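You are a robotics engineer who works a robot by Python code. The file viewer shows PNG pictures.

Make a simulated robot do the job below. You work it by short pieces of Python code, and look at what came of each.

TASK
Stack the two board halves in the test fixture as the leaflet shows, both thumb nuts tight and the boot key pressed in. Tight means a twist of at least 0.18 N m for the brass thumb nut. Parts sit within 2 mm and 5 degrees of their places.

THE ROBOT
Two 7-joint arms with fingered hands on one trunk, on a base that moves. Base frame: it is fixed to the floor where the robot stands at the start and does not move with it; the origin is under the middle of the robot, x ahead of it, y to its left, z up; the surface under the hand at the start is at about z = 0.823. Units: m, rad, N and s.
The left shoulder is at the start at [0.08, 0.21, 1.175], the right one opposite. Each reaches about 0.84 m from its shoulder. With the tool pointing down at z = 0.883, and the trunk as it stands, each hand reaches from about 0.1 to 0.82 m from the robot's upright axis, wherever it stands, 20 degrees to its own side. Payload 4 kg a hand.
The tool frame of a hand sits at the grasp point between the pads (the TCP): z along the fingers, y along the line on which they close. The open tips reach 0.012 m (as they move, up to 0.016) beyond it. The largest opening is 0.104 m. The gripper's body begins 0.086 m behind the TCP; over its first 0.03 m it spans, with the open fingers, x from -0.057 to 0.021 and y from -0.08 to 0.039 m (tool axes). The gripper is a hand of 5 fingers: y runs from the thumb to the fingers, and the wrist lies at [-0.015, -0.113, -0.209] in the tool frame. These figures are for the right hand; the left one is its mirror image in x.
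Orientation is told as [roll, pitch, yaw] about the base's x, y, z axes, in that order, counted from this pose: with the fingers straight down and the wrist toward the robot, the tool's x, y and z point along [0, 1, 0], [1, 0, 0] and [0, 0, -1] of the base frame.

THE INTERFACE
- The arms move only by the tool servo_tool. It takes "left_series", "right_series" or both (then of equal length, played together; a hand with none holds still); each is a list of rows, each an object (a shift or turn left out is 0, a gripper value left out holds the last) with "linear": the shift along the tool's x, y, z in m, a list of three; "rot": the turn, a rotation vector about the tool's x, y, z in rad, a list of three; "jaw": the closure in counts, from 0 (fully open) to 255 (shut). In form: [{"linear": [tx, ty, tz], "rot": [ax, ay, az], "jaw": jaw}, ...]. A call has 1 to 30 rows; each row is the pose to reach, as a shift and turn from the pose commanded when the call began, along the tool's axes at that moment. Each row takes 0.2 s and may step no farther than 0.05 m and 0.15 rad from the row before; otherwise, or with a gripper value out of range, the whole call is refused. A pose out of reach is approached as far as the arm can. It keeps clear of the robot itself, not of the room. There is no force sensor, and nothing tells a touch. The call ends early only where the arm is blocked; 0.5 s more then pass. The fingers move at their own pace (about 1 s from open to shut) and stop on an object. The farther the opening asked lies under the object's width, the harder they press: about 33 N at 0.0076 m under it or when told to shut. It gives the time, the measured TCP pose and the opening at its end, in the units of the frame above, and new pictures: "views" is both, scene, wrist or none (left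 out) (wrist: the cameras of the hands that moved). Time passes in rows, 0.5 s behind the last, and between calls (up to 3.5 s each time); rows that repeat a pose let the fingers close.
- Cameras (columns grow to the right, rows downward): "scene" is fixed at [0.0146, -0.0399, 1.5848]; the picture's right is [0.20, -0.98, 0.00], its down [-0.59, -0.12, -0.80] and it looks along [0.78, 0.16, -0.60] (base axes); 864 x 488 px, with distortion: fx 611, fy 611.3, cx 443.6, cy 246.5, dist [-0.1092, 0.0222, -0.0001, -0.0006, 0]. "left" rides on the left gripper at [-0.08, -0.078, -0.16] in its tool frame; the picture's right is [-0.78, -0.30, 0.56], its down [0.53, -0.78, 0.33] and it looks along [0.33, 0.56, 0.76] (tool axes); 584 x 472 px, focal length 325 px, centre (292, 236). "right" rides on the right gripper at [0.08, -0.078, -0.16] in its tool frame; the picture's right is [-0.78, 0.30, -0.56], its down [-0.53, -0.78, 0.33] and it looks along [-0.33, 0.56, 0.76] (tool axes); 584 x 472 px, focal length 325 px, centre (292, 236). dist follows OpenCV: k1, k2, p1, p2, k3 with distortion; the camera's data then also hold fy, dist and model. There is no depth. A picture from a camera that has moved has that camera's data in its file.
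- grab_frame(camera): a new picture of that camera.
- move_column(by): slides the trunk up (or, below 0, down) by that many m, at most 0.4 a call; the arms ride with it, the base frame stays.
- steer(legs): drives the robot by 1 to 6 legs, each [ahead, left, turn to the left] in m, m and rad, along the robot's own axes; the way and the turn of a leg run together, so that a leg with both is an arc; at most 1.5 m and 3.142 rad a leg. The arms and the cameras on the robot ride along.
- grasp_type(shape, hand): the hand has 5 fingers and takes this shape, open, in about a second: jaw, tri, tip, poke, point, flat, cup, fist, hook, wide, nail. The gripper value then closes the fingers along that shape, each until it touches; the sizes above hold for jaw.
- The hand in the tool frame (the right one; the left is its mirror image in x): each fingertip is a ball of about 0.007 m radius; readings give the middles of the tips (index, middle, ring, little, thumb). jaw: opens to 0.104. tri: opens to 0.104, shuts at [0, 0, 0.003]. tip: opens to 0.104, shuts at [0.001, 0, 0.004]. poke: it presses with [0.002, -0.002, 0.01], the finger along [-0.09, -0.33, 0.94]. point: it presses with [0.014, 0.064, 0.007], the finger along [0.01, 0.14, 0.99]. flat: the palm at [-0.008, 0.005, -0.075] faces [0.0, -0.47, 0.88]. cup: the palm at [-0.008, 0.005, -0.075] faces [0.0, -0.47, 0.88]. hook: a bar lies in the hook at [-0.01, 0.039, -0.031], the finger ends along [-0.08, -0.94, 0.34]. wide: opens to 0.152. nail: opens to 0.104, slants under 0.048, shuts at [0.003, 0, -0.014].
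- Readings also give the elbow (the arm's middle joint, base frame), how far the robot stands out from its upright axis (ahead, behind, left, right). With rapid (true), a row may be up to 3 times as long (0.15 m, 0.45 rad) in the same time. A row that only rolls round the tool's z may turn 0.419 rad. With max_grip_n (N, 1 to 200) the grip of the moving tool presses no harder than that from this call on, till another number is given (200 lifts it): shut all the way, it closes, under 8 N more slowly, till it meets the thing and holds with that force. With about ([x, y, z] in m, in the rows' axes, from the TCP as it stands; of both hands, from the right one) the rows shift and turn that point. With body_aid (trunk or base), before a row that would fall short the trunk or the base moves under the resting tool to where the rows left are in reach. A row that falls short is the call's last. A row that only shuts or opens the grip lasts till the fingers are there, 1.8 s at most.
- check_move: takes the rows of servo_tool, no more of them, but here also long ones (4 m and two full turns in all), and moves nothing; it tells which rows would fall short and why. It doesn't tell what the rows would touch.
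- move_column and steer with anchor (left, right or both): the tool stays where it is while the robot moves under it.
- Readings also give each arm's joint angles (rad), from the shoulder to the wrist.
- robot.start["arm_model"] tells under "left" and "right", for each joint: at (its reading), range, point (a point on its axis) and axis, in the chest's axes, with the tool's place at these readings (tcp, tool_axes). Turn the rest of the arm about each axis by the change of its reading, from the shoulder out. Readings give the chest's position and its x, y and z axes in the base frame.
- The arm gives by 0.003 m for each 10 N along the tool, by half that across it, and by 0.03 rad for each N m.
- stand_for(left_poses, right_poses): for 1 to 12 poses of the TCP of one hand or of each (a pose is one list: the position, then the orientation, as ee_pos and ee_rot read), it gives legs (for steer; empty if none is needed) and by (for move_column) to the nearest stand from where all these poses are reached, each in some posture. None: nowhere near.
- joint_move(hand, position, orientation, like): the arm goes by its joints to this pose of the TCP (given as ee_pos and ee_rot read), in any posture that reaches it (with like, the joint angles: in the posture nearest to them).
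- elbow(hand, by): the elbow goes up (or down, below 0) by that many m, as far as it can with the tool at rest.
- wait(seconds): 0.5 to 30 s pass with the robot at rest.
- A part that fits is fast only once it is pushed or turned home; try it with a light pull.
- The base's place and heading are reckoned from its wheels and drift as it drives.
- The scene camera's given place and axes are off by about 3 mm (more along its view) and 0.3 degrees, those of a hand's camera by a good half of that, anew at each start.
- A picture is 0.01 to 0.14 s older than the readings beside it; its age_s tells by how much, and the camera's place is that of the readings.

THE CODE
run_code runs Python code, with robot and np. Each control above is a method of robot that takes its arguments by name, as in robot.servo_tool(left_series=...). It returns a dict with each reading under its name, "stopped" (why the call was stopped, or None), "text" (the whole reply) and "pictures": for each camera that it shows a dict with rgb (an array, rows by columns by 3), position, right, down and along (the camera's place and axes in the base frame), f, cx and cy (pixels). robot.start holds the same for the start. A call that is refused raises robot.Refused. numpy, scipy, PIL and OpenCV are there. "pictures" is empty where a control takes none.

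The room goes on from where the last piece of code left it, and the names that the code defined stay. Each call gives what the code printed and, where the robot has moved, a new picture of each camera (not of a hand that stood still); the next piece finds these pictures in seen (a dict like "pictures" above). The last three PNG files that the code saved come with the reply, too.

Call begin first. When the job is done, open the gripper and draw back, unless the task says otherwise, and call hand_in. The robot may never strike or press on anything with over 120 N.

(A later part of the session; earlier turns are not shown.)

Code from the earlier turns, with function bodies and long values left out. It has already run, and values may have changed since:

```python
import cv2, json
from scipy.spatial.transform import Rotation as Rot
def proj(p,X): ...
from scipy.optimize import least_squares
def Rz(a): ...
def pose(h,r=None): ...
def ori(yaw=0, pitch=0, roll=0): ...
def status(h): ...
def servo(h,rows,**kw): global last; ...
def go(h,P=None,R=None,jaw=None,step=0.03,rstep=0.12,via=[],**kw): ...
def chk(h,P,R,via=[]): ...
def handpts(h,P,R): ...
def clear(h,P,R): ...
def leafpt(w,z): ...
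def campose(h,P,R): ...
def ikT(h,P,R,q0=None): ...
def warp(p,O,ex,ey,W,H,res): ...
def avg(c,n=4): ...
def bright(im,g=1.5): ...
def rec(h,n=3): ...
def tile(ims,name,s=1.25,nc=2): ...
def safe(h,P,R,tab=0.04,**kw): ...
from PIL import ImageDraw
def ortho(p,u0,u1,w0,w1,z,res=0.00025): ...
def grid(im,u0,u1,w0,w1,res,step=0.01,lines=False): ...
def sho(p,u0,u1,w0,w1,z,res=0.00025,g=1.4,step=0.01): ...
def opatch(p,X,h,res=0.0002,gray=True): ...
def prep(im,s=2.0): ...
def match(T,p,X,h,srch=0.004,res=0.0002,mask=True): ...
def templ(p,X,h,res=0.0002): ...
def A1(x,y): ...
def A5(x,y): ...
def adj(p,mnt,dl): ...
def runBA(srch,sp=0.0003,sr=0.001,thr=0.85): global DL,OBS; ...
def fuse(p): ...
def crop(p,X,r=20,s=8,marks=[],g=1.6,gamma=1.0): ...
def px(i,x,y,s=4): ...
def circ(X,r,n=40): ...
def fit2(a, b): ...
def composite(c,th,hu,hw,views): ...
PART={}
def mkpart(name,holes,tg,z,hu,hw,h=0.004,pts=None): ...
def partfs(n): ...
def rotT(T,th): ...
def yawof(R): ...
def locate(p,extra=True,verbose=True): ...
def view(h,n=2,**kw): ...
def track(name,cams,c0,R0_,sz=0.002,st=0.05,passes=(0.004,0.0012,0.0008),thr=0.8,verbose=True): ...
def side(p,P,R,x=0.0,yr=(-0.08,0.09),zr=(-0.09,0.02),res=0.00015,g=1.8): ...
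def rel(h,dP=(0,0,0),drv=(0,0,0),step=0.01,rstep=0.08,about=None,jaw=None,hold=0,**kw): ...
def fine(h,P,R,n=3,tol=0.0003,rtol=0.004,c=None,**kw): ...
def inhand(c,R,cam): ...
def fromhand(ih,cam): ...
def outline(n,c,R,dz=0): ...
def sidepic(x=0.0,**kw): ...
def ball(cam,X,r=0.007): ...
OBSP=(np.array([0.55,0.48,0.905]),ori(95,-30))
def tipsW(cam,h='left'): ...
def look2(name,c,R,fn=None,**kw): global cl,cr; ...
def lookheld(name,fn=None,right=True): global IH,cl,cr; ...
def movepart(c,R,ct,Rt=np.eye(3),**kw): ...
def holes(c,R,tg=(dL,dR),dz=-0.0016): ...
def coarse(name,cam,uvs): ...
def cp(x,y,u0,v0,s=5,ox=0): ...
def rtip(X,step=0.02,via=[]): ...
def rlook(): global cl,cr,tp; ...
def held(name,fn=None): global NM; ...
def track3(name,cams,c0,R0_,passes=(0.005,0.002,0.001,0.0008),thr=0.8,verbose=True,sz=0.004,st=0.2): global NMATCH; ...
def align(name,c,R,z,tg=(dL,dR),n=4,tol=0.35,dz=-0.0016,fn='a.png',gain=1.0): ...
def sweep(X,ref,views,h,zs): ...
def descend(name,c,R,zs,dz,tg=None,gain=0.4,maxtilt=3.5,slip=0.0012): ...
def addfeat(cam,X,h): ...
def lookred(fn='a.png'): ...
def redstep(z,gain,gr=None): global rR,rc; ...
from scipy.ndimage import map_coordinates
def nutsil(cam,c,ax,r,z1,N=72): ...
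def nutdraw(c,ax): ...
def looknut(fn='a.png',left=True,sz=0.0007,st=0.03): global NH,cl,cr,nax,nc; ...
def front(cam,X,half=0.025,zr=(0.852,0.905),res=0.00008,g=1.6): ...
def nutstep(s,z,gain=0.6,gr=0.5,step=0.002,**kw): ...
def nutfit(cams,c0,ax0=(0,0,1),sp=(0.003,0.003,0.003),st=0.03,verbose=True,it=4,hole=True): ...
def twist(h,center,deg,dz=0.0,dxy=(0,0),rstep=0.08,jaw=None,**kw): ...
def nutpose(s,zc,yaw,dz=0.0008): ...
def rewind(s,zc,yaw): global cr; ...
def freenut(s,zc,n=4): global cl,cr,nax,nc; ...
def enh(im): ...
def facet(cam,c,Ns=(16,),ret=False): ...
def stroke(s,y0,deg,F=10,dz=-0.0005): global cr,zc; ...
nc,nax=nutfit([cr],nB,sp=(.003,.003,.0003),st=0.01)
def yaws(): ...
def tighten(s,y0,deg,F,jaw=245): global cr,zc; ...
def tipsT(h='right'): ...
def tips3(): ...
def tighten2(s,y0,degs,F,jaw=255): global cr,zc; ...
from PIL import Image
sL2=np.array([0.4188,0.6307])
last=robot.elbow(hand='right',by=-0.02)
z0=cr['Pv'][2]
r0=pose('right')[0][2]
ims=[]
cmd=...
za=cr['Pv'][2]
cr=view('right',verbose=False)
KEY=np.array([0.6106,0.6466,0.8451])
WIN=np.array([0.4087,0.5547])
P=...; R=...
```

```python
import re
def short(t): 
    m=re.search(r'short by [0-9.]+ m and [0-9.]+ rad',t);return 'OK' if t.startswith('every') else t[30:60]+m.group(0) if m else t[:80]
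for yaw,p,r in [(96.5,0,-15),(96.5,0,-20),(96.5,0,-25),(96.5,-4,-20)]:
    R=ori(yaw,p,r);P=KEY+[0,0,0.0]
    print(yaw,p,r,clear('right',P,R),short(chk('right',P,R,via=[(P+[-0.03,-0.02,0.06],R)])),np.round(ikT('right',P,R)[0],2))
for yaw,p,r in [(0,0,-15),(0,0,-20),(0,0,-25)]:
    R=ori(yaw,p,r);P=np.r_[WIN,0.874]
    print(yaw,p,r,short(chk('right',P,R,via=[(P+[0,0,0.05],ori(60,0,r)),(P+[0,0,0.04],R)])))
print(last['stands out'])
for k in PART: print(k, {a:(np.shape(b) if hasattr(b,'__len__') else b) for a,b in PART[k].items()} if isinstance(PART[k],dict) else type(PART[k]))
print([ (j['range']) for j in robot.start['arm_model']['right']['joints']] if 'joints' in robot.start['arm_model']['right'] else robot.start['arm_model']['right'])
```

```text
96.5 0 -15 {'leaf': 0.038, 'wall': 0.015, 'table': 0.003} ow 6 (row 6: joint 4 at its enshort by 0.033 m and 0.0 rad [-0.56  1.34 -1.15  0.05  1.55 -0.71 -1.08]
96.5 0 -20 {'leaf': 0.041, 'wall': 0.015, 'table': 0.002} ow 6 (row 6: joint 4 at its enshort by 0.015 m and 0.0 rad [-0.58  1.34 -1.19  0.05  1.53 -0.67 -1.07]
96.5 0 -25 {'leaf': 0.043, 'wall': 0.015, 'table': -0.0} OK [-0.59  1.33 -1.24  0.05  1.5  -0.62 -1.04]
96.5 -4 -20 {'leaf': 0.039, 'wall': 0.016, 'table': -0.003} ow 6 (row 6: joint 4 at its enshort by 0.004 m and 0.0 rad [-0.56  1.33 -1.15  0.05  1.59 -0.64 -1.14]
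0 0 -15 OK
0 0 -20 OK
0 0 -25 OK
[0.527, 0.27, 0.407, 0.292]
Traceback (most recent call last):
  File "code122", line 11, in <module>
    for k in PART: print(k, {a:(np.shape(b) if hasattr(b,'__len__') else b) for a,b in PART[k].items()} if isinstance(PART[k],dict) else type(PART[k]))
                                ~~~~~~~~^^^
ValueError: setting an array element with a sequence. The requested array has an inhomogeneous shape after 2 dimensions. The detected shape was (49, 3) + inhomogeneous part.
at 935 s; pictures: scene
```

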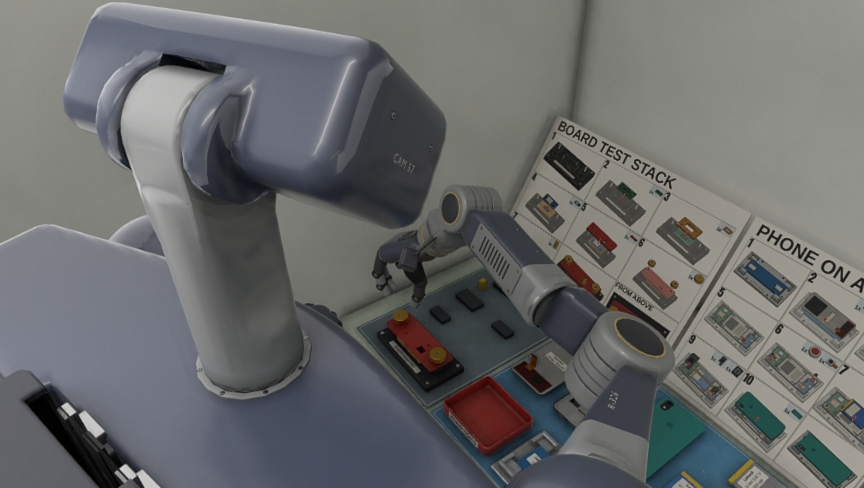

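```python
am=robot.start['arm_model']['left']; print(am if len(str(am))<1500 else str(am)[:1500])
q0=np.array([0.3,-0.5,0.3,1.2,0,-0.5,0])
rng=np.random.default_rng(0)
def bestik(h,P,R,n=25):
    out=[]
    for i in range(n):
        q,e,el=ikT(h,P,R,np.array(last[h+'_joint angles'])+rng.normal(0,0.8,7))
        out.append((float(np.linalg.norm(e)),q,el))
    out.sort(key=lambda a:a[0]);return out
for yaw,p,r in [(96.5,0,0),(96.5,0,-15),(96.5,0,-25),(96.5,0,15),(85,0,0),(85,0,-15),(75,0,0)]:
    R=ori(yaw,p,r);o=bestik('left',KEY,R,10)
    print(yaw,p,r,clear('left',KEY,R),[(round(a[0],4),np.round(a[1],2).tolist(),np.round(a[2],2).tolist()) for a in o[:2]])
```

```text
{'at': [0.49969, 1.1959, -0.36059, 1.5961, 0.53966, -2.01586, 0.17453], 'range': [[-1.8675, 1.8675], [-1.15192, 2.16421], [-2.56563, 2.56563], [0.03491, 2.56563], [-2.86234, 2.86234], [-2.00713, 2.00713], [-3.00197, 3.00197]], 'point': [[0.0761, 0.2099, 0.0704], [0.0763, 0.2099, 0.0004], [0.1499, 0.25, -0.0324], [0.3124, 0.3466, -0.1262], [0.3386, 0.3227, -0.0347], [0.4296, 0.2907, 0.145], [0.472, 0.2907, 0.0893]], 'axis': [[-0.0031, -0.0001, 1.0], [0.4792, -0.8777, 0.0014], [-0.8179, -0.4459, 0.3636], [0.336, -0.8831, -0.3274], [-0.4462, 0.1569, -0.8811], [-0.1381, -0.9848, -0.1054], [-0.606, -0.0002, 0.7955]], 'slides': [False, False, False, False, False, False, False], 'tcp': [0.5442, 0.2757, -0.0636], 'tool_axes': [[-0.0001, 1.0, 0.0002], [1.0, 0.0001, 0.0052], [0.0052, 0.0002, -1.0]]}
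96.5 0 0 {'leaf': 0.041, 'wall': 0.019, 'table': 0.009} [(0.0003, [0.11, 1.16, -0.99, 0.66, 0.24, -1.7, 1.77], [[0.07, 0.46, 1.25], [0.07, 0.46, 1.18], [0.15, 0.49, 1.14], [0.31, 0.58, 1.04], [0.41, 0.56, 1.06], [0.61, 0.53, 1.05], [0.6, 0.57, 1.0]]), (0.0004, [0.14, 1.21, -1.18, 0.66, 0.42, -1.69, 1.83], [[0.07, 0.46, 1.25], [0.07, 0.46, 1.18], [0.15, 0.5, 1.14], [0.31, 0.6, 1.06], [0.41, 0.56, 1.07], [0.61, 0.53, 1.05], [0.6, 0.57, 1.0]])]
96.5 0 -15 {'leaf': 0.065, 'wall': 0.019, 'table': -0.006} [(0.0002, [-0.04, 0.81, -0.26, 1.01, -0.47, -1.59, 1.65], [[0.07, 0.46, 1.25], [0.07, 0.46, 1.18], [0.13, 0.48, 1.11], [0.27, 0.52, 0.95], [0.36, 0.52, 1.0], [0.56, 0.53, 1.04], [0.56, 0.57, 0.99]]), (0.0002, [-0.06, 0.81, -0.21, 1.01, -0.51, -1.58, 1.63], [[0.07, 0.46, 1.25], [0.07, 0.46, 1.18], [0.13, 0.48, 1.11], [0.27, 0.51, 0.95], [0.36, 0.51, 1.0], [0.56, 0.53, 1.04], [0.56, 0.57, 0.99]])]
96.5 0 -25 {'leaf': 0.066, 'wall': 0.019, 'table': -0.014} [(0.0002, [0.21, 0.76, -0.69, 1.17, -0.26, -1.54, 1.89], [[0.07, 0.46, 1.25], [0.07, 0.46, 1.18], [0.13, 0.49, 1.11], [0.24, 0.57, 0.95], [0.32, 0.55, 0.99], [0.52, 0.52, 1.03], [0.54, 0.57, 0.98]]), (0.5607, [0.24, 1.71, -2.55, 1.4, 0.91, -1.04, -2.98], [[0.07, 0.46, 1.25], [0.07, 0.46, 1.18], [0.15, 0.51, 1.19], [0.32, 0.62, 1.23], [0.35, 0.58, 1.15], [0.46, 0.51, 0.99], [0.49, 0.56, 0.95]])]
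96.5 0 15 {'leaf': 0.0, 'wall': 0.017, 'table': 0.003} [(0.0671, [-0.19, 1.39, 2.55, 0.05, -0.05, 1.55, -1.61], [[0.07, 0.46, 1.25], [0.07, 0.46, 1.18], [0.16, 0.47, 1.16], [0.37, 0.48, 1.14], [0.46, 0.51, 1.1], [0.65, 0.54, 1.05], [0.64, 0.58, 1.0]]), (0.0671, [-0.19, 1.38, 2.23, 0.05, 0.27, 1.55, -1.62], [[0.07, 0.46, 1.25], [0.07, 0.46, 1.18], [0.16, 0.47, 1.16], [0.37, 0.48, 1.13], [0.46, 0.51, 1.1], [0.65, 0.54, 1.05], [0.64, 0.58, 1.0]])]
85 0 0 {'leaf': 0.056, 'wall': 0.017, 'table': 0.009} [(0.0002, [-0.13, 0.93, -0.07, 0.83, -0.57, -1.6, 1.3], [[0.07, 0.46, 1.25], [0.07, 0.46, 1.18], [0.14, 0.47, 1.12], [0.3, 0.5, 0.98], [0.39, 0.51, 1.02], [0.59, 0.53, 1.05], [0.59, 0.58, 1.0]]), (0.0002, [0.21, 1.11, -1.04, 0.83, 0.24, -1.65, 1.63], [[0.07, 0.46, 1.25], [0.07, 0.46, 1.18], [0.14, 0.5, 1.13], [0.29, 0.6, 1.03], [0.39, 0.57, 1.05], [0.59, 0.53, 1.05], [0.59, 0.58, 1.0]])]
85 0 -15 {'leaf': 0.066, 'wall': 0.015, 'table': -0.006} [(0.0002, [-0.23, 0.74, 0.18, 1.13, -0.66, -1.41, 1.3], [[0.07, 0.46, 1.25], [0.07, 0.46, 1.18], [0.13, 0.47, 1.11], [0.26, 0.47, 0.94], [0.34, 0.49, 0.99], [0.53, 0.54, 1.04], [0.55, 0.58, 0.99]]), (0.0002, [0.19, 0.8, -0.61, 1.13, -0.2, -1.54, 1.57], [[0.07, 0.46, 1.25], [0.07, 0.46, 1.18], [0.13, 0.49, 1.11], [0.25, 0.57, 0.96], [0.33, 0.55, 1.0], [0.53, 0.54, 1.04], [0.55, 0.58, 0.99]])]
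75 0 0 {'leaf': 0.054, 'wall': 0.009, 'table': 0.009} [(0.0003, [0.26, 1.04, -0.99, 0.95, 0.16, -1.6, 1.46], [[0.07, 0.46, 1.25], [0.07, 0.46, 1.18], [0.14, 0.5, 1.13], [0.28, 0.61, 1.01], [0.37, 0.58, 1.04], [0.57, 0.54, 1.05], [0.58, 0.58, 1.0]]), (0.0003, [-0.23, 0.87, 0.19, 0.95, -0.71, -1.48, 1.04], [[0.07, 0.46, 1.25], [0.07, 0.46, 1.18], [0.14, 0.47, 1.12], [0.29, 0.47, 0.97], [0.37, 0.5, 1.01], [0.57, 0.54, 1.05], [0.58, 0.58, 1.0]])]
at 935 s; pictures: none, as the robot has not moved
```

```python
P=np.array([0.489,0.633,0.885]);R=ori(90)
safe('right',P,R,tab=0.03,via=[(P+[0,0,0.036],R)])
cr=view('right',n=10); cW1=cr
print(cr['position'])
tile([crop(cr,np.r_[WIN,0.856],30,14,gamma=.6)],'a.png',1)
```

```text
right P [0.4868 0.6336 0.8848] ypr [89.96  0.17 -0.  ] gap 0.0377 elbow [0.435 0.222 1.094] q [-0.37  1.33 -1.28  0.65  1.4  -0.93 -0.35] t 936.2 stopped None
 loc right n 11 med err 0.23 TCPv [488.  634.5 884.3] [89.93  0.15  0.04] read [486.8 633.6 884.8]
[0.4085 0.5579 1.0427]
at 936 s; pictures: scene, right, a.png
```

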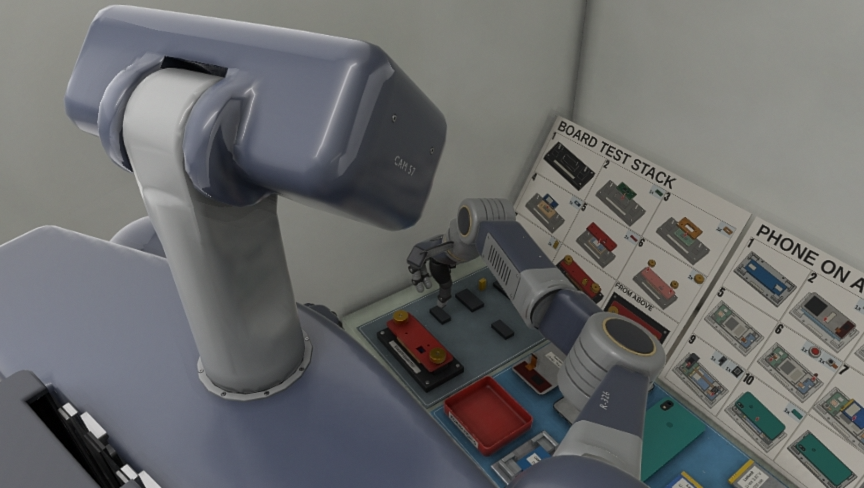

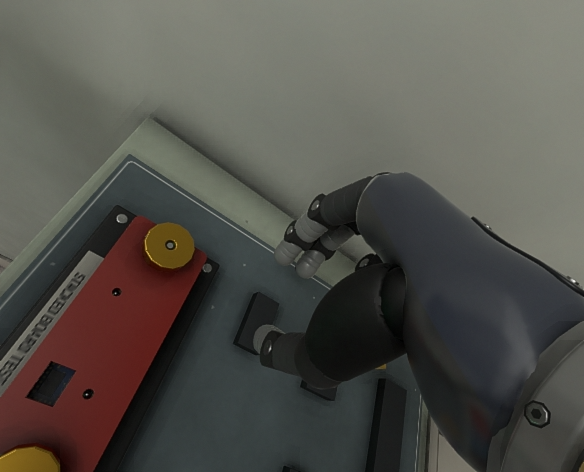

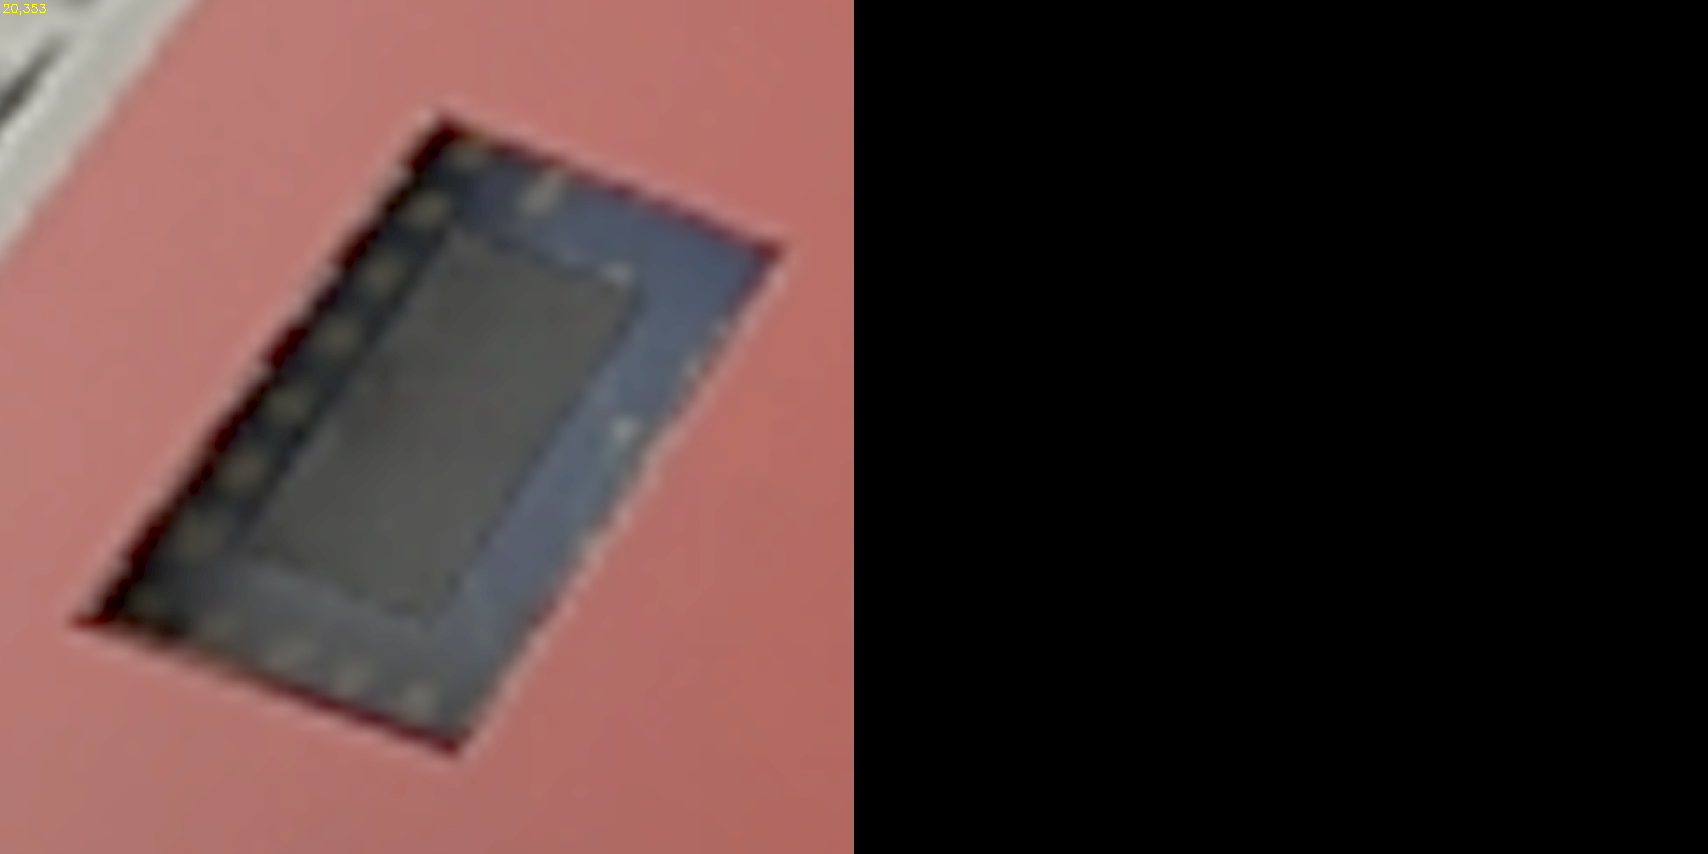

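```python
def gp(cam,X,h,res,gam=0.6,g=1.6,step=0.002,rect=None):
    im=opatch(cam,X,h,res)[0];im=np.clip(255*(np.clip(im,0,255)/255.*g)**gam,0,255).astype(np.uint8);n=im.shape[0]//2
    I=Image.fromarray(im);dr=ImageDraw.Draw(I)
    for k in np.arange(-int(h/step),int(h/step)+1):
        a=n-k*step/res
        dr.text((2,a-5),'%.1f'%((X[0]+k*step)*1000),fill=(255,255,0));dr.text((a-12,2),'%.1f'%((X[1]+k*step)*1000),fill=(255,255,0))
        for j in np.arange(-int(h/step),int(h/step)+1):
            b=n-j*step/res;dr.line([a-2,b,a+2,b],fill=(0,255,255));dr.line([a,b-2,a,b+2],fill=(0,255,255))
    return np.array(I)
tile([gp(cr,np.r_[WIN,0.8603],0.011,0.00003),gp(cr,np.r_[WIN,0.8528],0.011,0.00003)],'a.png',1,2)
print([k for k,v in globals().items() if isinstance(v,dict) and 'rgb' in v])
```

```text
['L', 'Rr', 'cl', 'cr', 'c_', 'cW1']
at 936 s; pictures: a.png
```

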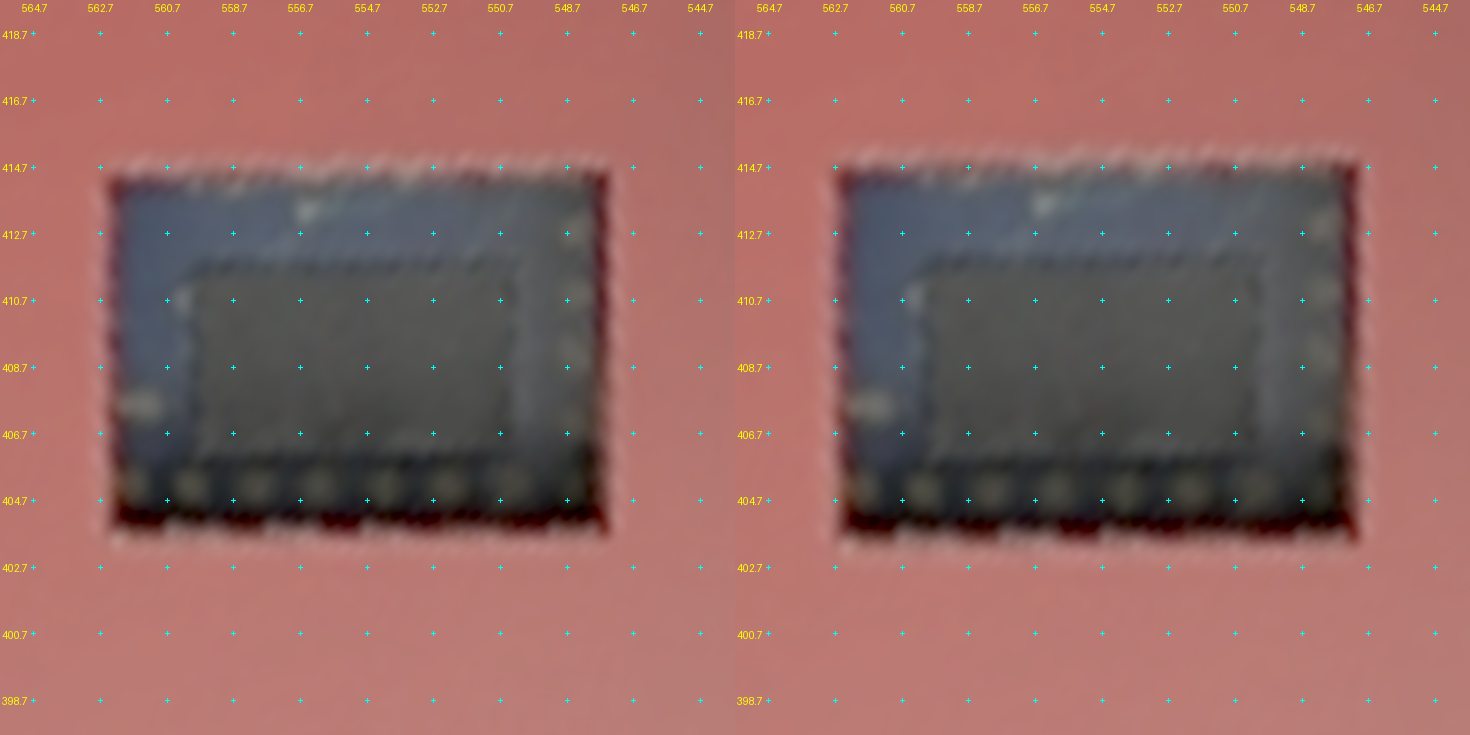

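```python
HD=np.array([0.40903,0.55492])
P=np.array([0.575,0.555,0.885]);R=ori(10)
print(clear('right',P,R),short(chk('right',P,R,via=[(np.array([0.50,0.57,0.92]),ori(70))])))
safe('right',P,R,tab=0.03,via=[(np.array([0.50,0.57,0.92]),ori(70))])
cK1=cr=view('right',n=10)
tile([crop(cr,KEY-[0,0,0.01],30,14,gamma=.8)],'a.png',1,1)
```

```text
{'leaf': 0.065, 'wall': 0.093, 'table': 0.049} OK
right P [0.5777 0.556  0.8864] ypr [ 9.63 -0.11  0.23] gap 0.0377 elbow [0.445 0.222 1.116] q [-0.34  1.38 -1.5   0.79  0.74 -1.32  1.38] t 939.0 stopped None
 loc right n 1 med err 0.04 TCPv [577.6 556.1 885.1] [ 9.63 -0.08  0.19] read [577.7 556.  886.4]
at 939 s; pictures: scene, right, a.png
```

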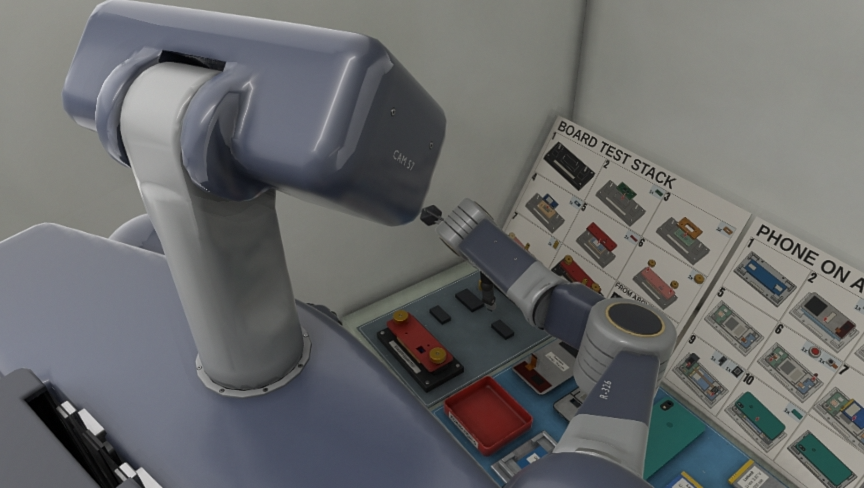

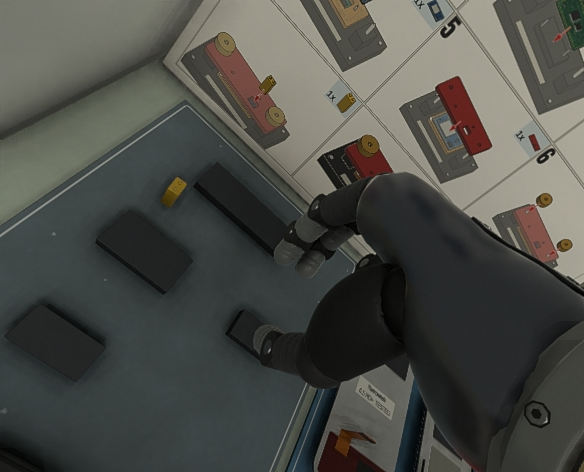

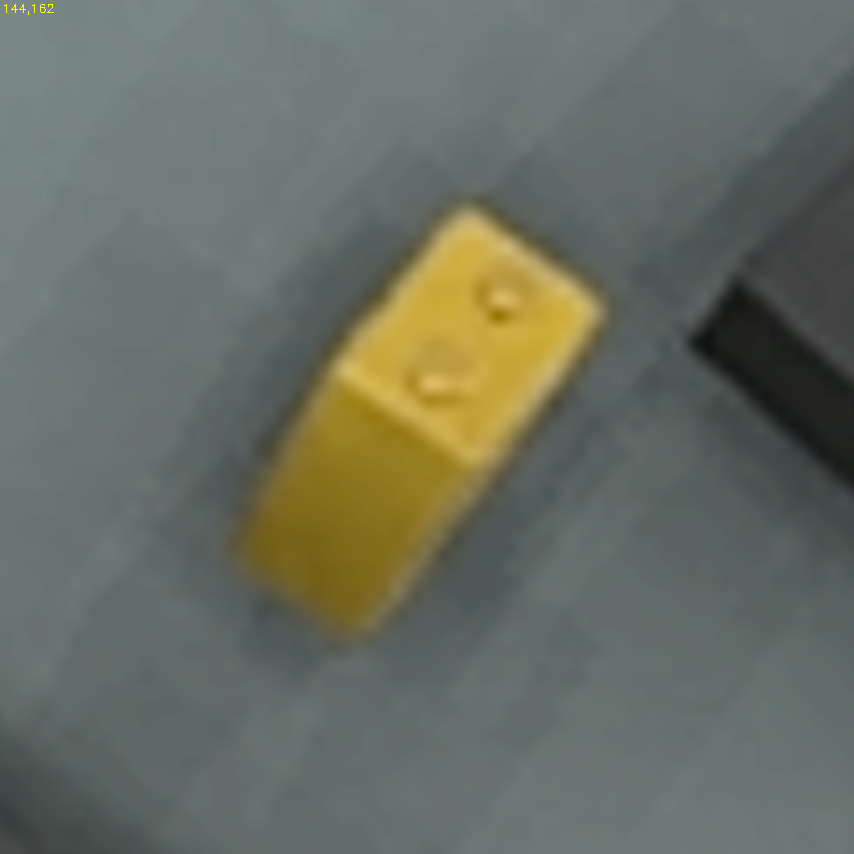

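```python
KD=np.array([0.012,0.008,0.022])
def keycorn(c,R,D=None):
    D=KD if D is None else D
    S=np.array([[sx,sy,sz] for sz in (0,-1) for sx,sy in ((.5,.5),(-.5,.5),(-.5,-.5),(.5,-.5))])*D
    return c+S@R.T
KE=[(0,1),(1,2),(2,3),(3,0),(4,5),(5,6),(6,7),(7,4),(0,4),(1,5),(2,6),(3,7)]
KF={'t':([0,0,1],(0,1,2,3)),'b':([0,0,-1],(4,5,6,7)),'+y':([0,1,0],(0,1,5,4)),'-x':([-1,0,0],(1,2,6,5)),'-y':([0,-1,0],(2,3,7,6)),'+x':([1,0,0],(3,0,4,7))}
def keyvis(cam,c,R,D=None):
    X=keycorn(c,R,D);v={k:(R@np.array(n))@(cam['position']-X[list(i)].mean(0))>0 for k,(n,i) in KF.items()}
    return [(e,sum(v[k] for k,(n,i) in KF.items() if e[0] in i and e[1] in i)) for e in KE]
def keydraw(cam,c,R,D=None):
    X=keycorn(c,R,D);return [X[list(e)] for e,n in keyvis(cam,c,R,D) if n>0]
def yel(cam):
    if 'yel' not in cam:
        im=cam['rgb'].astype(float);cam['yel']=np.minimum(im[...,0],im[...,1]*1.15)-im[...,2];cam['lum']=im.mean(2)
    return cam['yel']
def keyfit(cams,c,R,sp=(.002,.002,.002),sr=(.15,.15,.15),fitD=False,zmin=None,rad=(3.0,2.0,1.5,1.2),verbose=True):
    c0,R0k=np.array(c,float),R.copy();x=np.zeros(9);D0=KD.copy()
    def unp(x): return c0+x[:3],Rot.from_rotvec(x[3:6]).as_matrix()@R0k,D0+(x[6:] if fitD else 0)
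    for r in rad:
        c,R,D=unp(x);X=keycorn(c,R,D);obs=[]
        for ci,cam in enumerate(cams):
            Y=yel(cam);uvc=proj(cam,X.mean(0))[0];uv=proj(cam,X)
            for e,n in keyvis(cam,c,R,D):
                if n==0: continue
                a,b=uv[e[0]],uv[e[1]];L_=np.linalg.norm(b-a)
                if L_<4: continue
                t=(b-a)/L_;nn=np.array([-t[1],t[0]]);nn*=np.sign(nn@((a+b)/2-uvc)) or 1
                for f in np.linspace(1.5/L_,1-1.5/L_,max(2,int(L_/1.2))):
                    if zmin is not None and (X[e[0]]*(1-f)+X[e[1]]*f)[2]<zmin: continue
                    p=proj(cam,X[e[0]]*(1-f)+X[e[1]]*f)[0];s=np.arange(-r-1.5,r+1.51,0.1);q=p+s[:,None]*nn
                    y=map_coordinates(Y,[q[:,1],q[:,0]],order=1);l=map_coordinates(cam['lum'],[q[:,1],q[:,0]],order=1)
                    if n==1:
                        g=-np.gradient(cv2.GaussianBlur(y[:,None],(1,0),sigmaX=0.1,sigmaY=4)[:,0]);k=15+np.argmax(g[15:-15])
                        if y[k-14]<18 or y[k+14]>0.5*y[k-14]: continue
                        wt=1.0
                    else:
                        g=np.abs(np.gradient(cv2.GaussianBlur(l[:,None],(1,0),sigmaX=0.1,sigmaY=4)[:,0]));k=15+np.argmax(g[15:-15])
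                        if min(y[k-14],y[k+14])<18 or g[k]<0.6: continue
                        wt=0.6
                    if k in (15,len(s)-16): continue
                    obs.append((ci,e,f,nn,q[k],wt))
        def res(x):
            c,R,D=unp(x);X=keycorn(c,R,D);o=[]
            for ci,cam in enumerate(cams):
                ob=[a for a in obs if a[0]==ci]
                if not ob: continue
                Q=np.array([X[e[0]]*(1-f)+X[e[1]]*f for _,e,f,_,_,_ in ob]);uv=proj(cam,Q)
                o.append(((uv-np.array([a[4] for a in ob]))*np.array([a[3] for a in ob])).sum(1)*np.array([a[5] for a in ob])/0.3)
            return np.concatenate(o+[x[:3]/sp,x[3:6]/sr,x[6:]/0.001])
        sol=least_squares(res,x,loss='soft_l1',x_scale=np.r_[[.001]*3,[.05]*3,[.001]*3]);x=sol.x
    c,R,D=unp(x);cb=c-R[:,2]*D[2]
    if verbose: print('  key n',[sum(a[0]==i for a in obs) for i in range(len(cams))],'med %.2f'%(np.median(np.abs(sol.fun[:-9]))*0.3),'top',np.round(c*1000,2),'bottom',np.round(cb*1000,2),'tilt',np.round(np.degrees(R[:2,2]),1),'yaw %.1f'%np.degrees(np.arctan2(R[1,0],R[0,0])),np.round(D*1000,2) if fitD else '')
    return c,R
kc,kR=keyfit([cK1],KEY,Rz(np.radians(6.5)),sp=(.002,.002,.0002),sr=(.002,.002,.2),fitD=True)
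tile([crop(cK1,kc-[0,0,0.01],25,12,keydraw(cK1,kc,kR),gamma=.8)],'a.png',1,1)
im=cK1['rgb'][0:200,160:460];Image.fromarray(cv2.resize(bright(im,1.5),None,fx=5,fy=5,interpolation=cv2.INTER_CUBIC)).save('b.png')
```

```text
key n [78] med 0.09 top [610.47 647.   845.1 ] bottom [610.48 647.   824.14] tilt [-0.  0.] yaw 7.2 [12.04  7.94 20.96]
at 939 s; pictures: a.png, b.png
```

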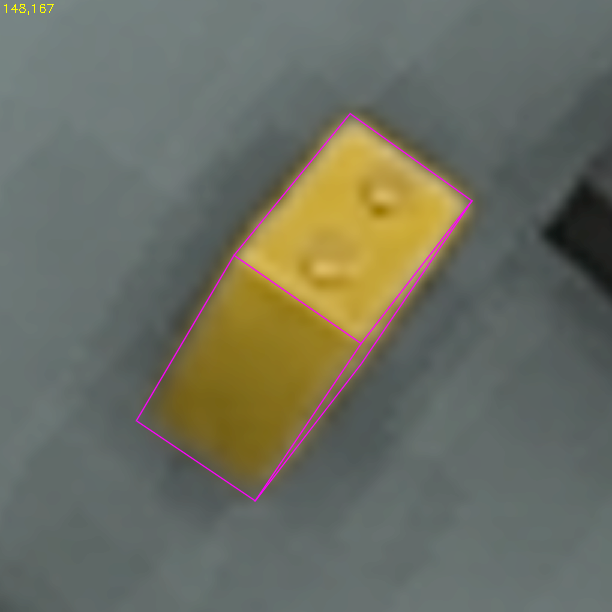

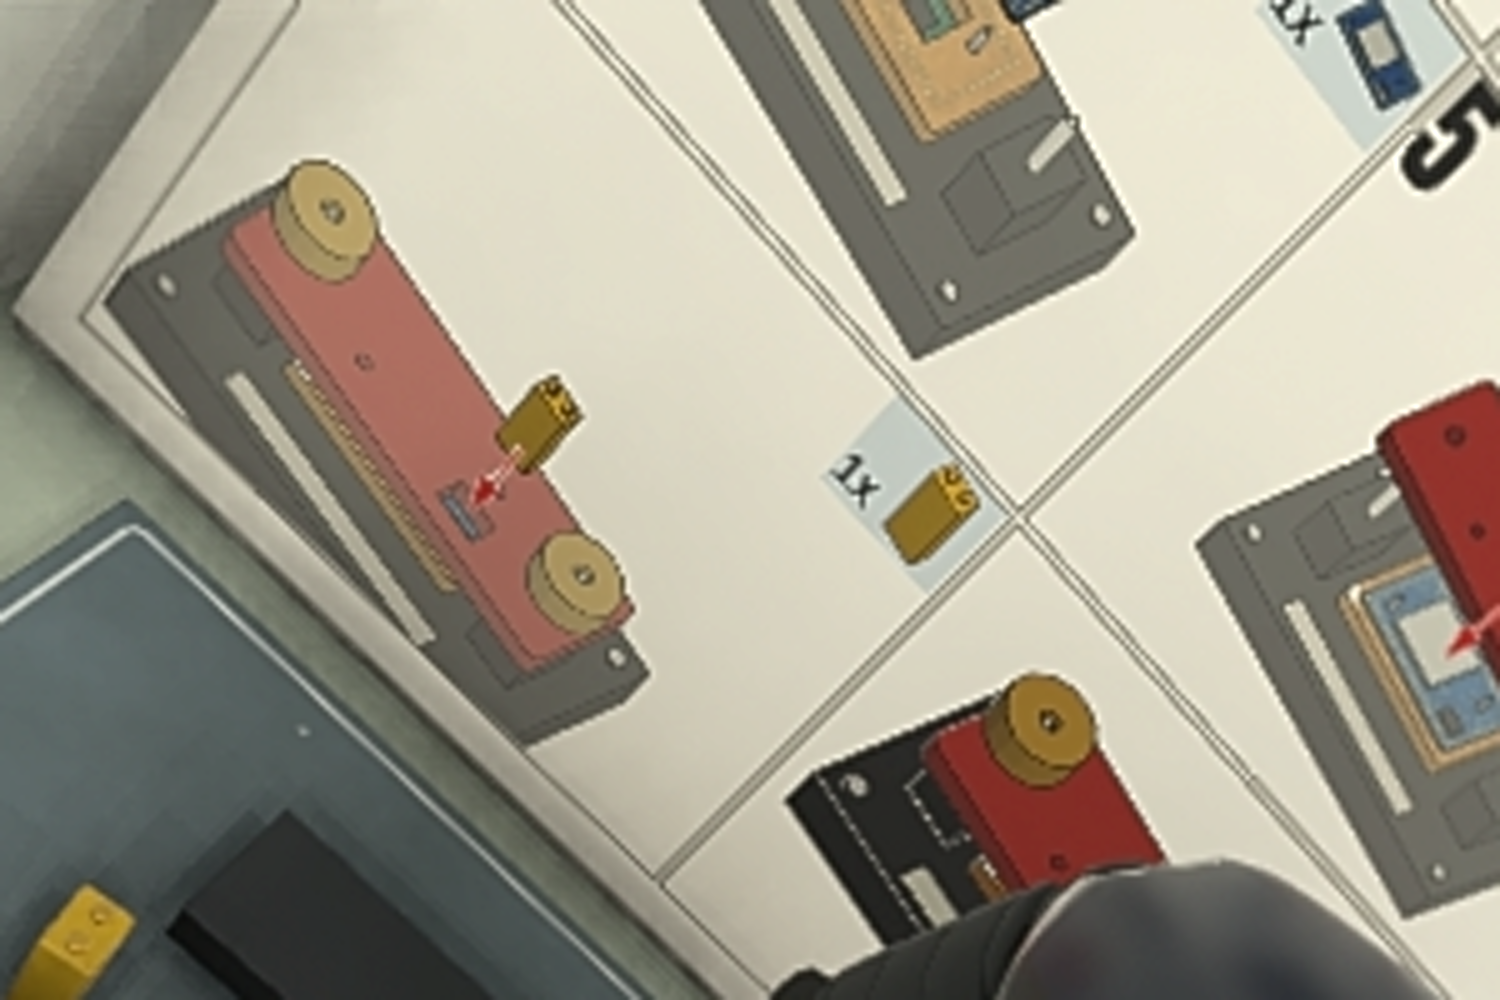

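```python
P,R=pose('right'); go('right',P+[-0.01,0,0.045],R)
last=robot.grasp_type(shape='fist',hand='right')
print(OBSP)
safe('right',np.array([0.55,0.53,0.935]),ori(75,-10),tab=0.03)
cK2=view('right',n=6)
safe('right',np.array(OBSP[0]),OBSP[1],tab=0.0,via=[(np.array(OBSP[0])+[0,0,0.025],OBSP[1])])
cr=view('right',n=6)
tile([crop(cK2,kc-[0,0,0.01],25,10,keydraw(cK2,kc,kR),gamma=.8),crop(cr,kc-[0,0,0.01],25,10,keydraw(cr,kc,kR),gamma=.8),crop(cr,np.r_[HD,0.86],25,10,keydraw(cr,np.r_[HD,0.875],Rz(np.pi/2)),gamma=.8)],'a.png',1,3)
```

```text
(array([0.55 , 0.48 , 0.905]), array([[-0.9962, -0.0755, -0.0436],
       [-0.0872,  0.8627,  0.4981],
       [ 0.    ,  0.5   , -0.866 ]]))
right P [0.5507 0.5292 0.9354] ypr [ 74.94 -10.26   0.17] gap 0.0 elbow [0.488 0.083 1.108] q [ 0.16  1.34 -1.45  1.26  1.24 -0.79  0.11] t 943.9 stopped None
 loc right n 10 med err 0.17 TCPv [550.2 529.4 935.2] [ 74.99 -10.16   0.16] read [550.7 529.2 935.4]
right P [0.5495 0.4805 0.9048] ypr [ 95.05 -29.62   0.29] gap 0.0 elbow [0.44  0.015 1.004] q [ 0.4   0.98 -1.27  1.24  1.81 -0.78 -1.01] t 945.5 stopped None
 loc right n 11 med err 0.25 TCPv [548.6 480.2 904.1] [ 95.05 -29.57   0.31] read [549.5 480.5 904.8]
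at 946 s; pictures: scene, right, a.png
```

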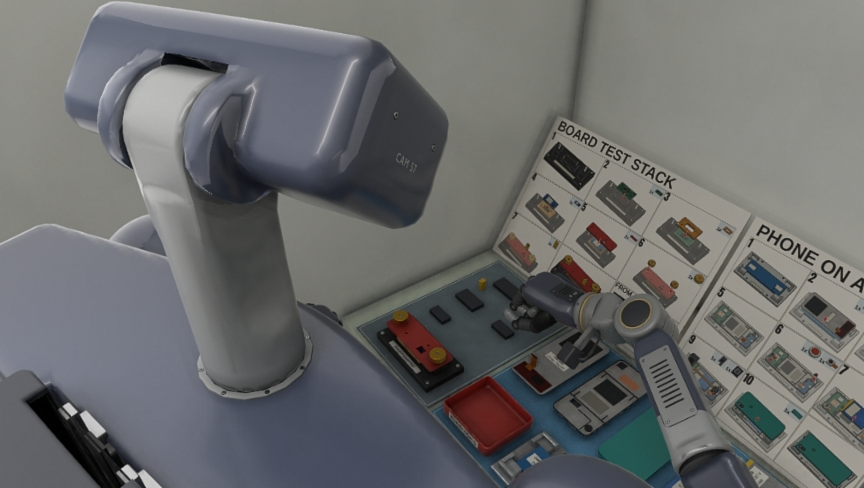

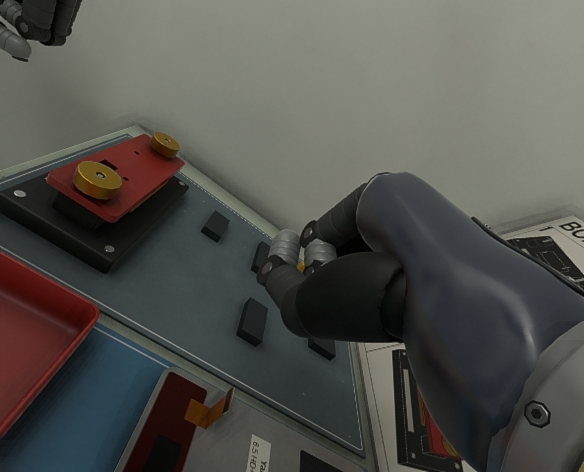

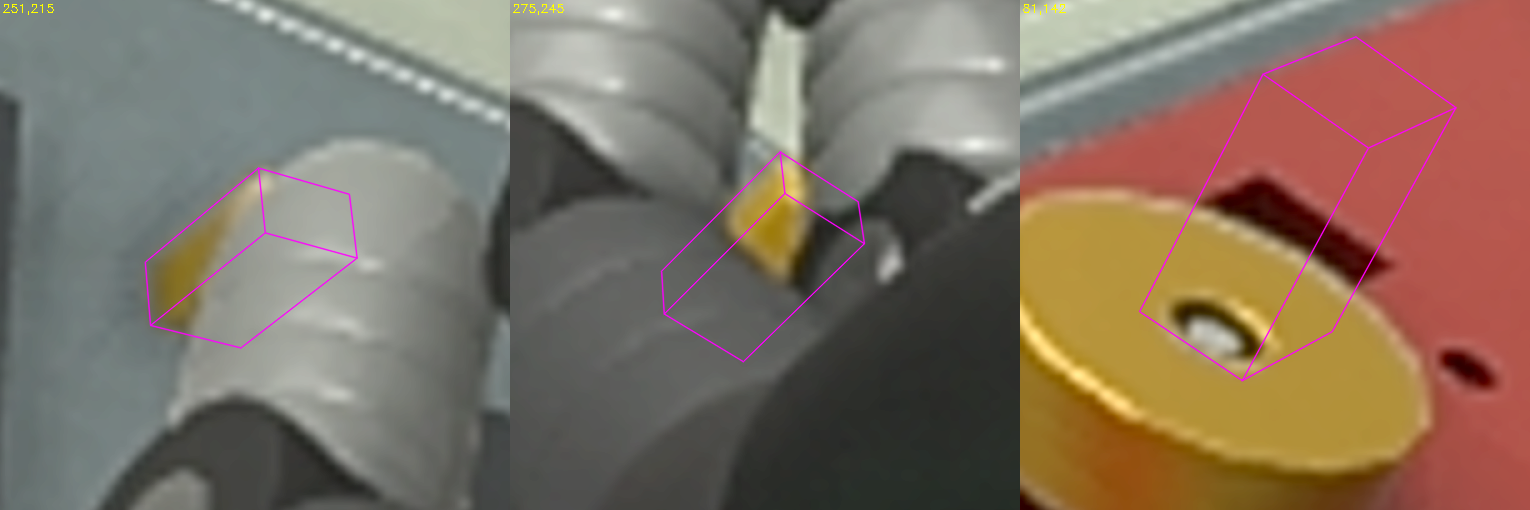

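```python
safe('right',np.array([0.545,0.44,0.915]),ori(80,-30),tab=0.01)
safe('left',np.array([0.37,0.61,0.96]),ori(10,-5),tab=0.0,via=[(np.array([0.29,0.62,0.91]),ori(4,-15))])
last=robot.grasp_type(shape='tip',hand='left')
servo('left',[{'jaw':190}]*2); status('left'); print(np.round(np.array(last['left_fingertips'])*1000,1))
cl=view('left'); cr=view('right')
```

```text
right P [0.5452 0.4377 0.9136] ypr [ 79.99 -30.25  -0.06] gap 0.0 elbow [ 0.42  -0.045  1.001] q [ 0.66  0.96 -1.48  1.58  1.39 -0.53 -0.47] t 946.7 stopped None
left P [0.3681 0.6087 0.9596] ypr [ 9.86 -4.93  0.06] gap 0.0 elbow [0.091 0.569 0.896] q [ 0.99  0.43 -0.65  2.29  0.55 -1.85 -0.05] t 948.6 stopped None
left P [0.3676 0.6088 0.9597] ypr [ 9.8  -5.04  0.17] gap 0.0269 elbow [0.094 0.567 0.896] q [ 0.99  0.42 -0.65  2.29  0.55 -1.84 -0.06] t 951.6 stopped None
[[ -0.7  20.1   4. ]
 [  8.8  -2.7 -47.2]
 [ 25.3  -7.2 -54.6]
 [ 35.9  -8.5 -60.9]
 [ -0.1 -21.1   2.4]]
 loc left n 14 med err 0.19 TCPv [368.2 607.9 959.2] [ 9.81 -5.05  0.09] read [367.6 608.8 959.7]
 loc right n 9 med err 0.20 TCPv [544.3 438.9 913.8] [ 80.03 -30.14  -0.08] read [544.8 438.4 913.4]
at 952 s; pictures: scene, right, left
```

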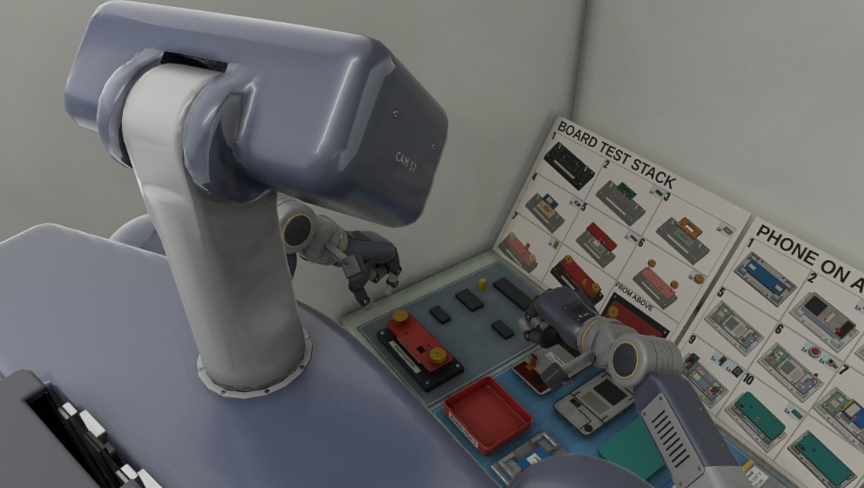

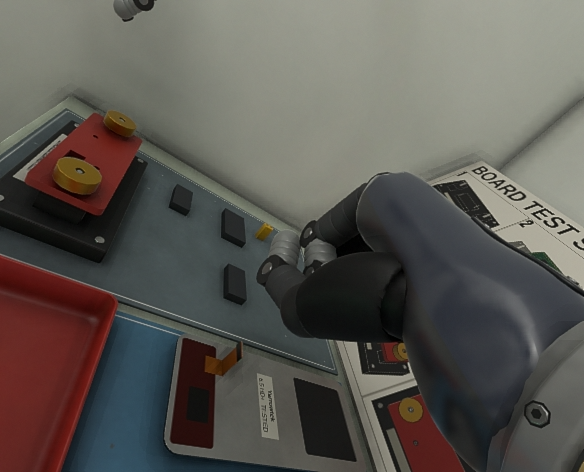

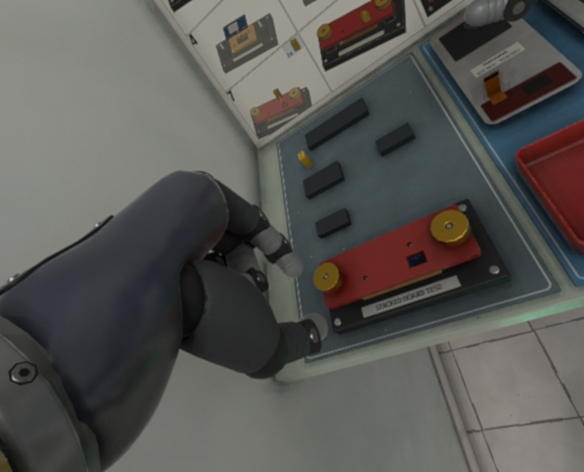

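```python
safe('right',np.array([0.55,0.43,0.915]),ori(74,-30),tab=0.01)
safe('left',np.array([0.50,0.59,0.945]),ori(45),tab=0.03)
Pk=np.array([0.605,0.64,0.905]);Rk=ori(97)
print(clear('left',Pk,Rk),chk('left',Pk,Rk)[:300])
cl=view('left'); cr=view('right')
```

```text
right P [0.55   0.4296 0.9176] ypr [ 73.86 -30.14   0.06] gap 0.0 elbow [ 0.408 -0.048  0.994] q [ 0.7   0.93 -1.48  1.66  1.12 -0.53 -0.2 ] t 952.3 stopped None
left P [0.5044 0.5881 0.9445] ypr [45.21  0.   -0.11] gap 0.0267 elbow [0.212 0.598 0.945] q [ 0.42  0.75 -0.74  1.8   0.04 -1.9   0.81] t 954.0 stopped None
{'leaf': 0.068, 'wall': 0.026, 'table': 0.069} every row is in reach
left fingertips at the last pose, as now bent (base frame): [[0.889, 0.084, 0.901], [0.868, 0.071, 0.952], [0.852, 0.077, 0.96], [0.843, 0.082, 0.966], [0.865, 0.051, 0.902]]
 loc left n 6 med err 0.14 TCPv [504.1 587.2 944.1] [45.16  0.06 -0.11] read [504.4 588.1 944.5]
 loc right n 9 med err 0.29 TCPv [550.2 429.7 917.5] [ 73.95 -30.06   0.01] read [549.7 427.7 917.1]
at 954 s; pictures: scene, right, left
```

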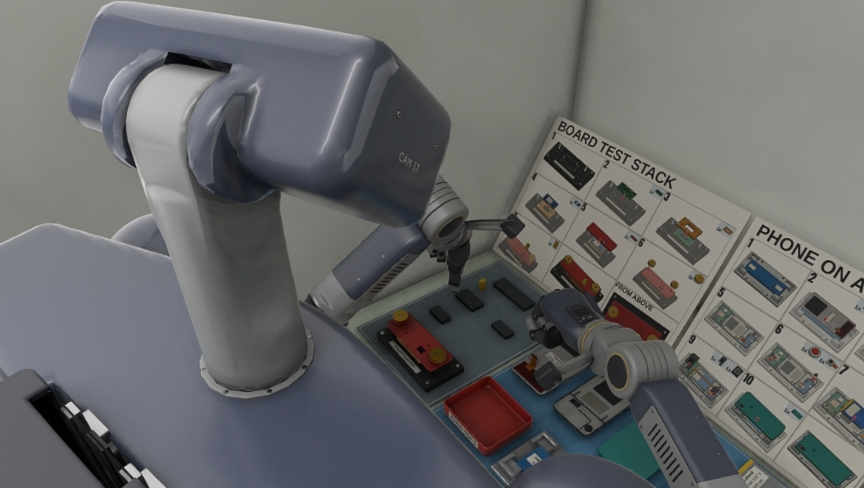

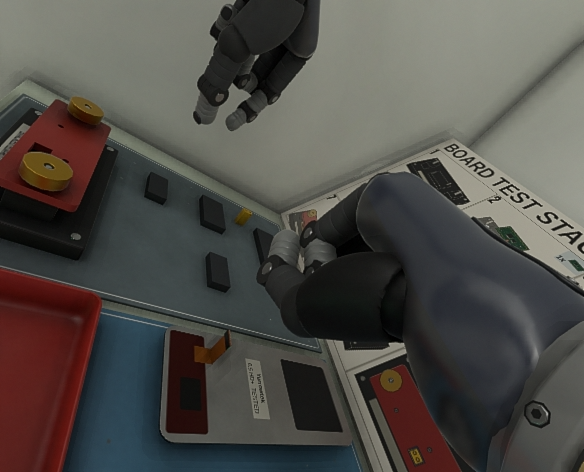

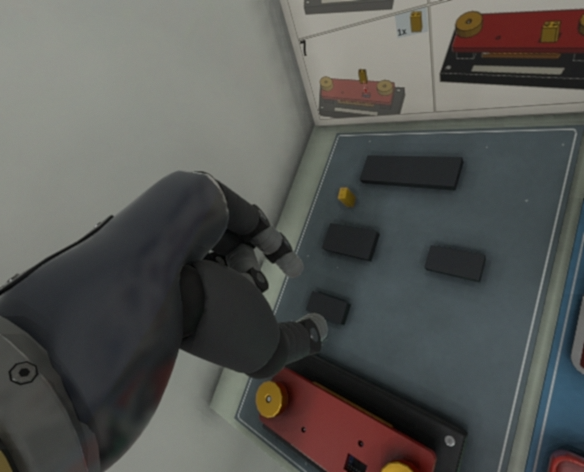

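```python
cK3=cl
safe('left',Pk,Rk,tab=0.03,via=[(np.array([0.57,0.615,0.925]),ori(72))],rstep=0.1)
cl=view('left',n=6); cr=view('right',n=6)
kc,kR=keyfit([cK1,cK3,cl,cr],kc,kR,sp=(.002,.002,.001),sr=(.002,.002,.2),fitD=True)
tile([crop(c,kc-[0,0,0.01],22,10,keydraw(c,kc,kR),gamma=.8) for c in (cK1,cK3,cl,cr)],'a.png',1,4)
```

```text
left P [0.6017 0.64   0.907 ] ypr [97.   -0.11  0.17] gap 0.0267 elbow [0.315 0.556 1.02 ] q [ 0.03  1.09 -0.54  0.84 -0.18 -1.9   1.56] t 956.5 stopped None
 loc left n 4 med err 0.10 TCPv [601.8 639.5 906.9] [97.02 -0.08  0.16] read [601.7 640.  907. ]
 loc right n 9 med err 0.22 TCPv [550.3 429.5 917.5] [ 73.93 -30.06   0.02] read [549.7 427.6 917.2]
  key n [77, 60, 77, 56] med 0.20 top [610.68 646.94 844.89] bottom [610.79 646.95 823.39] tilt [-0.3 -0. ] yaw 7.0 [11.67  7.91 21.5 ]
at 956 s; pictures: scene, left, a.png
```

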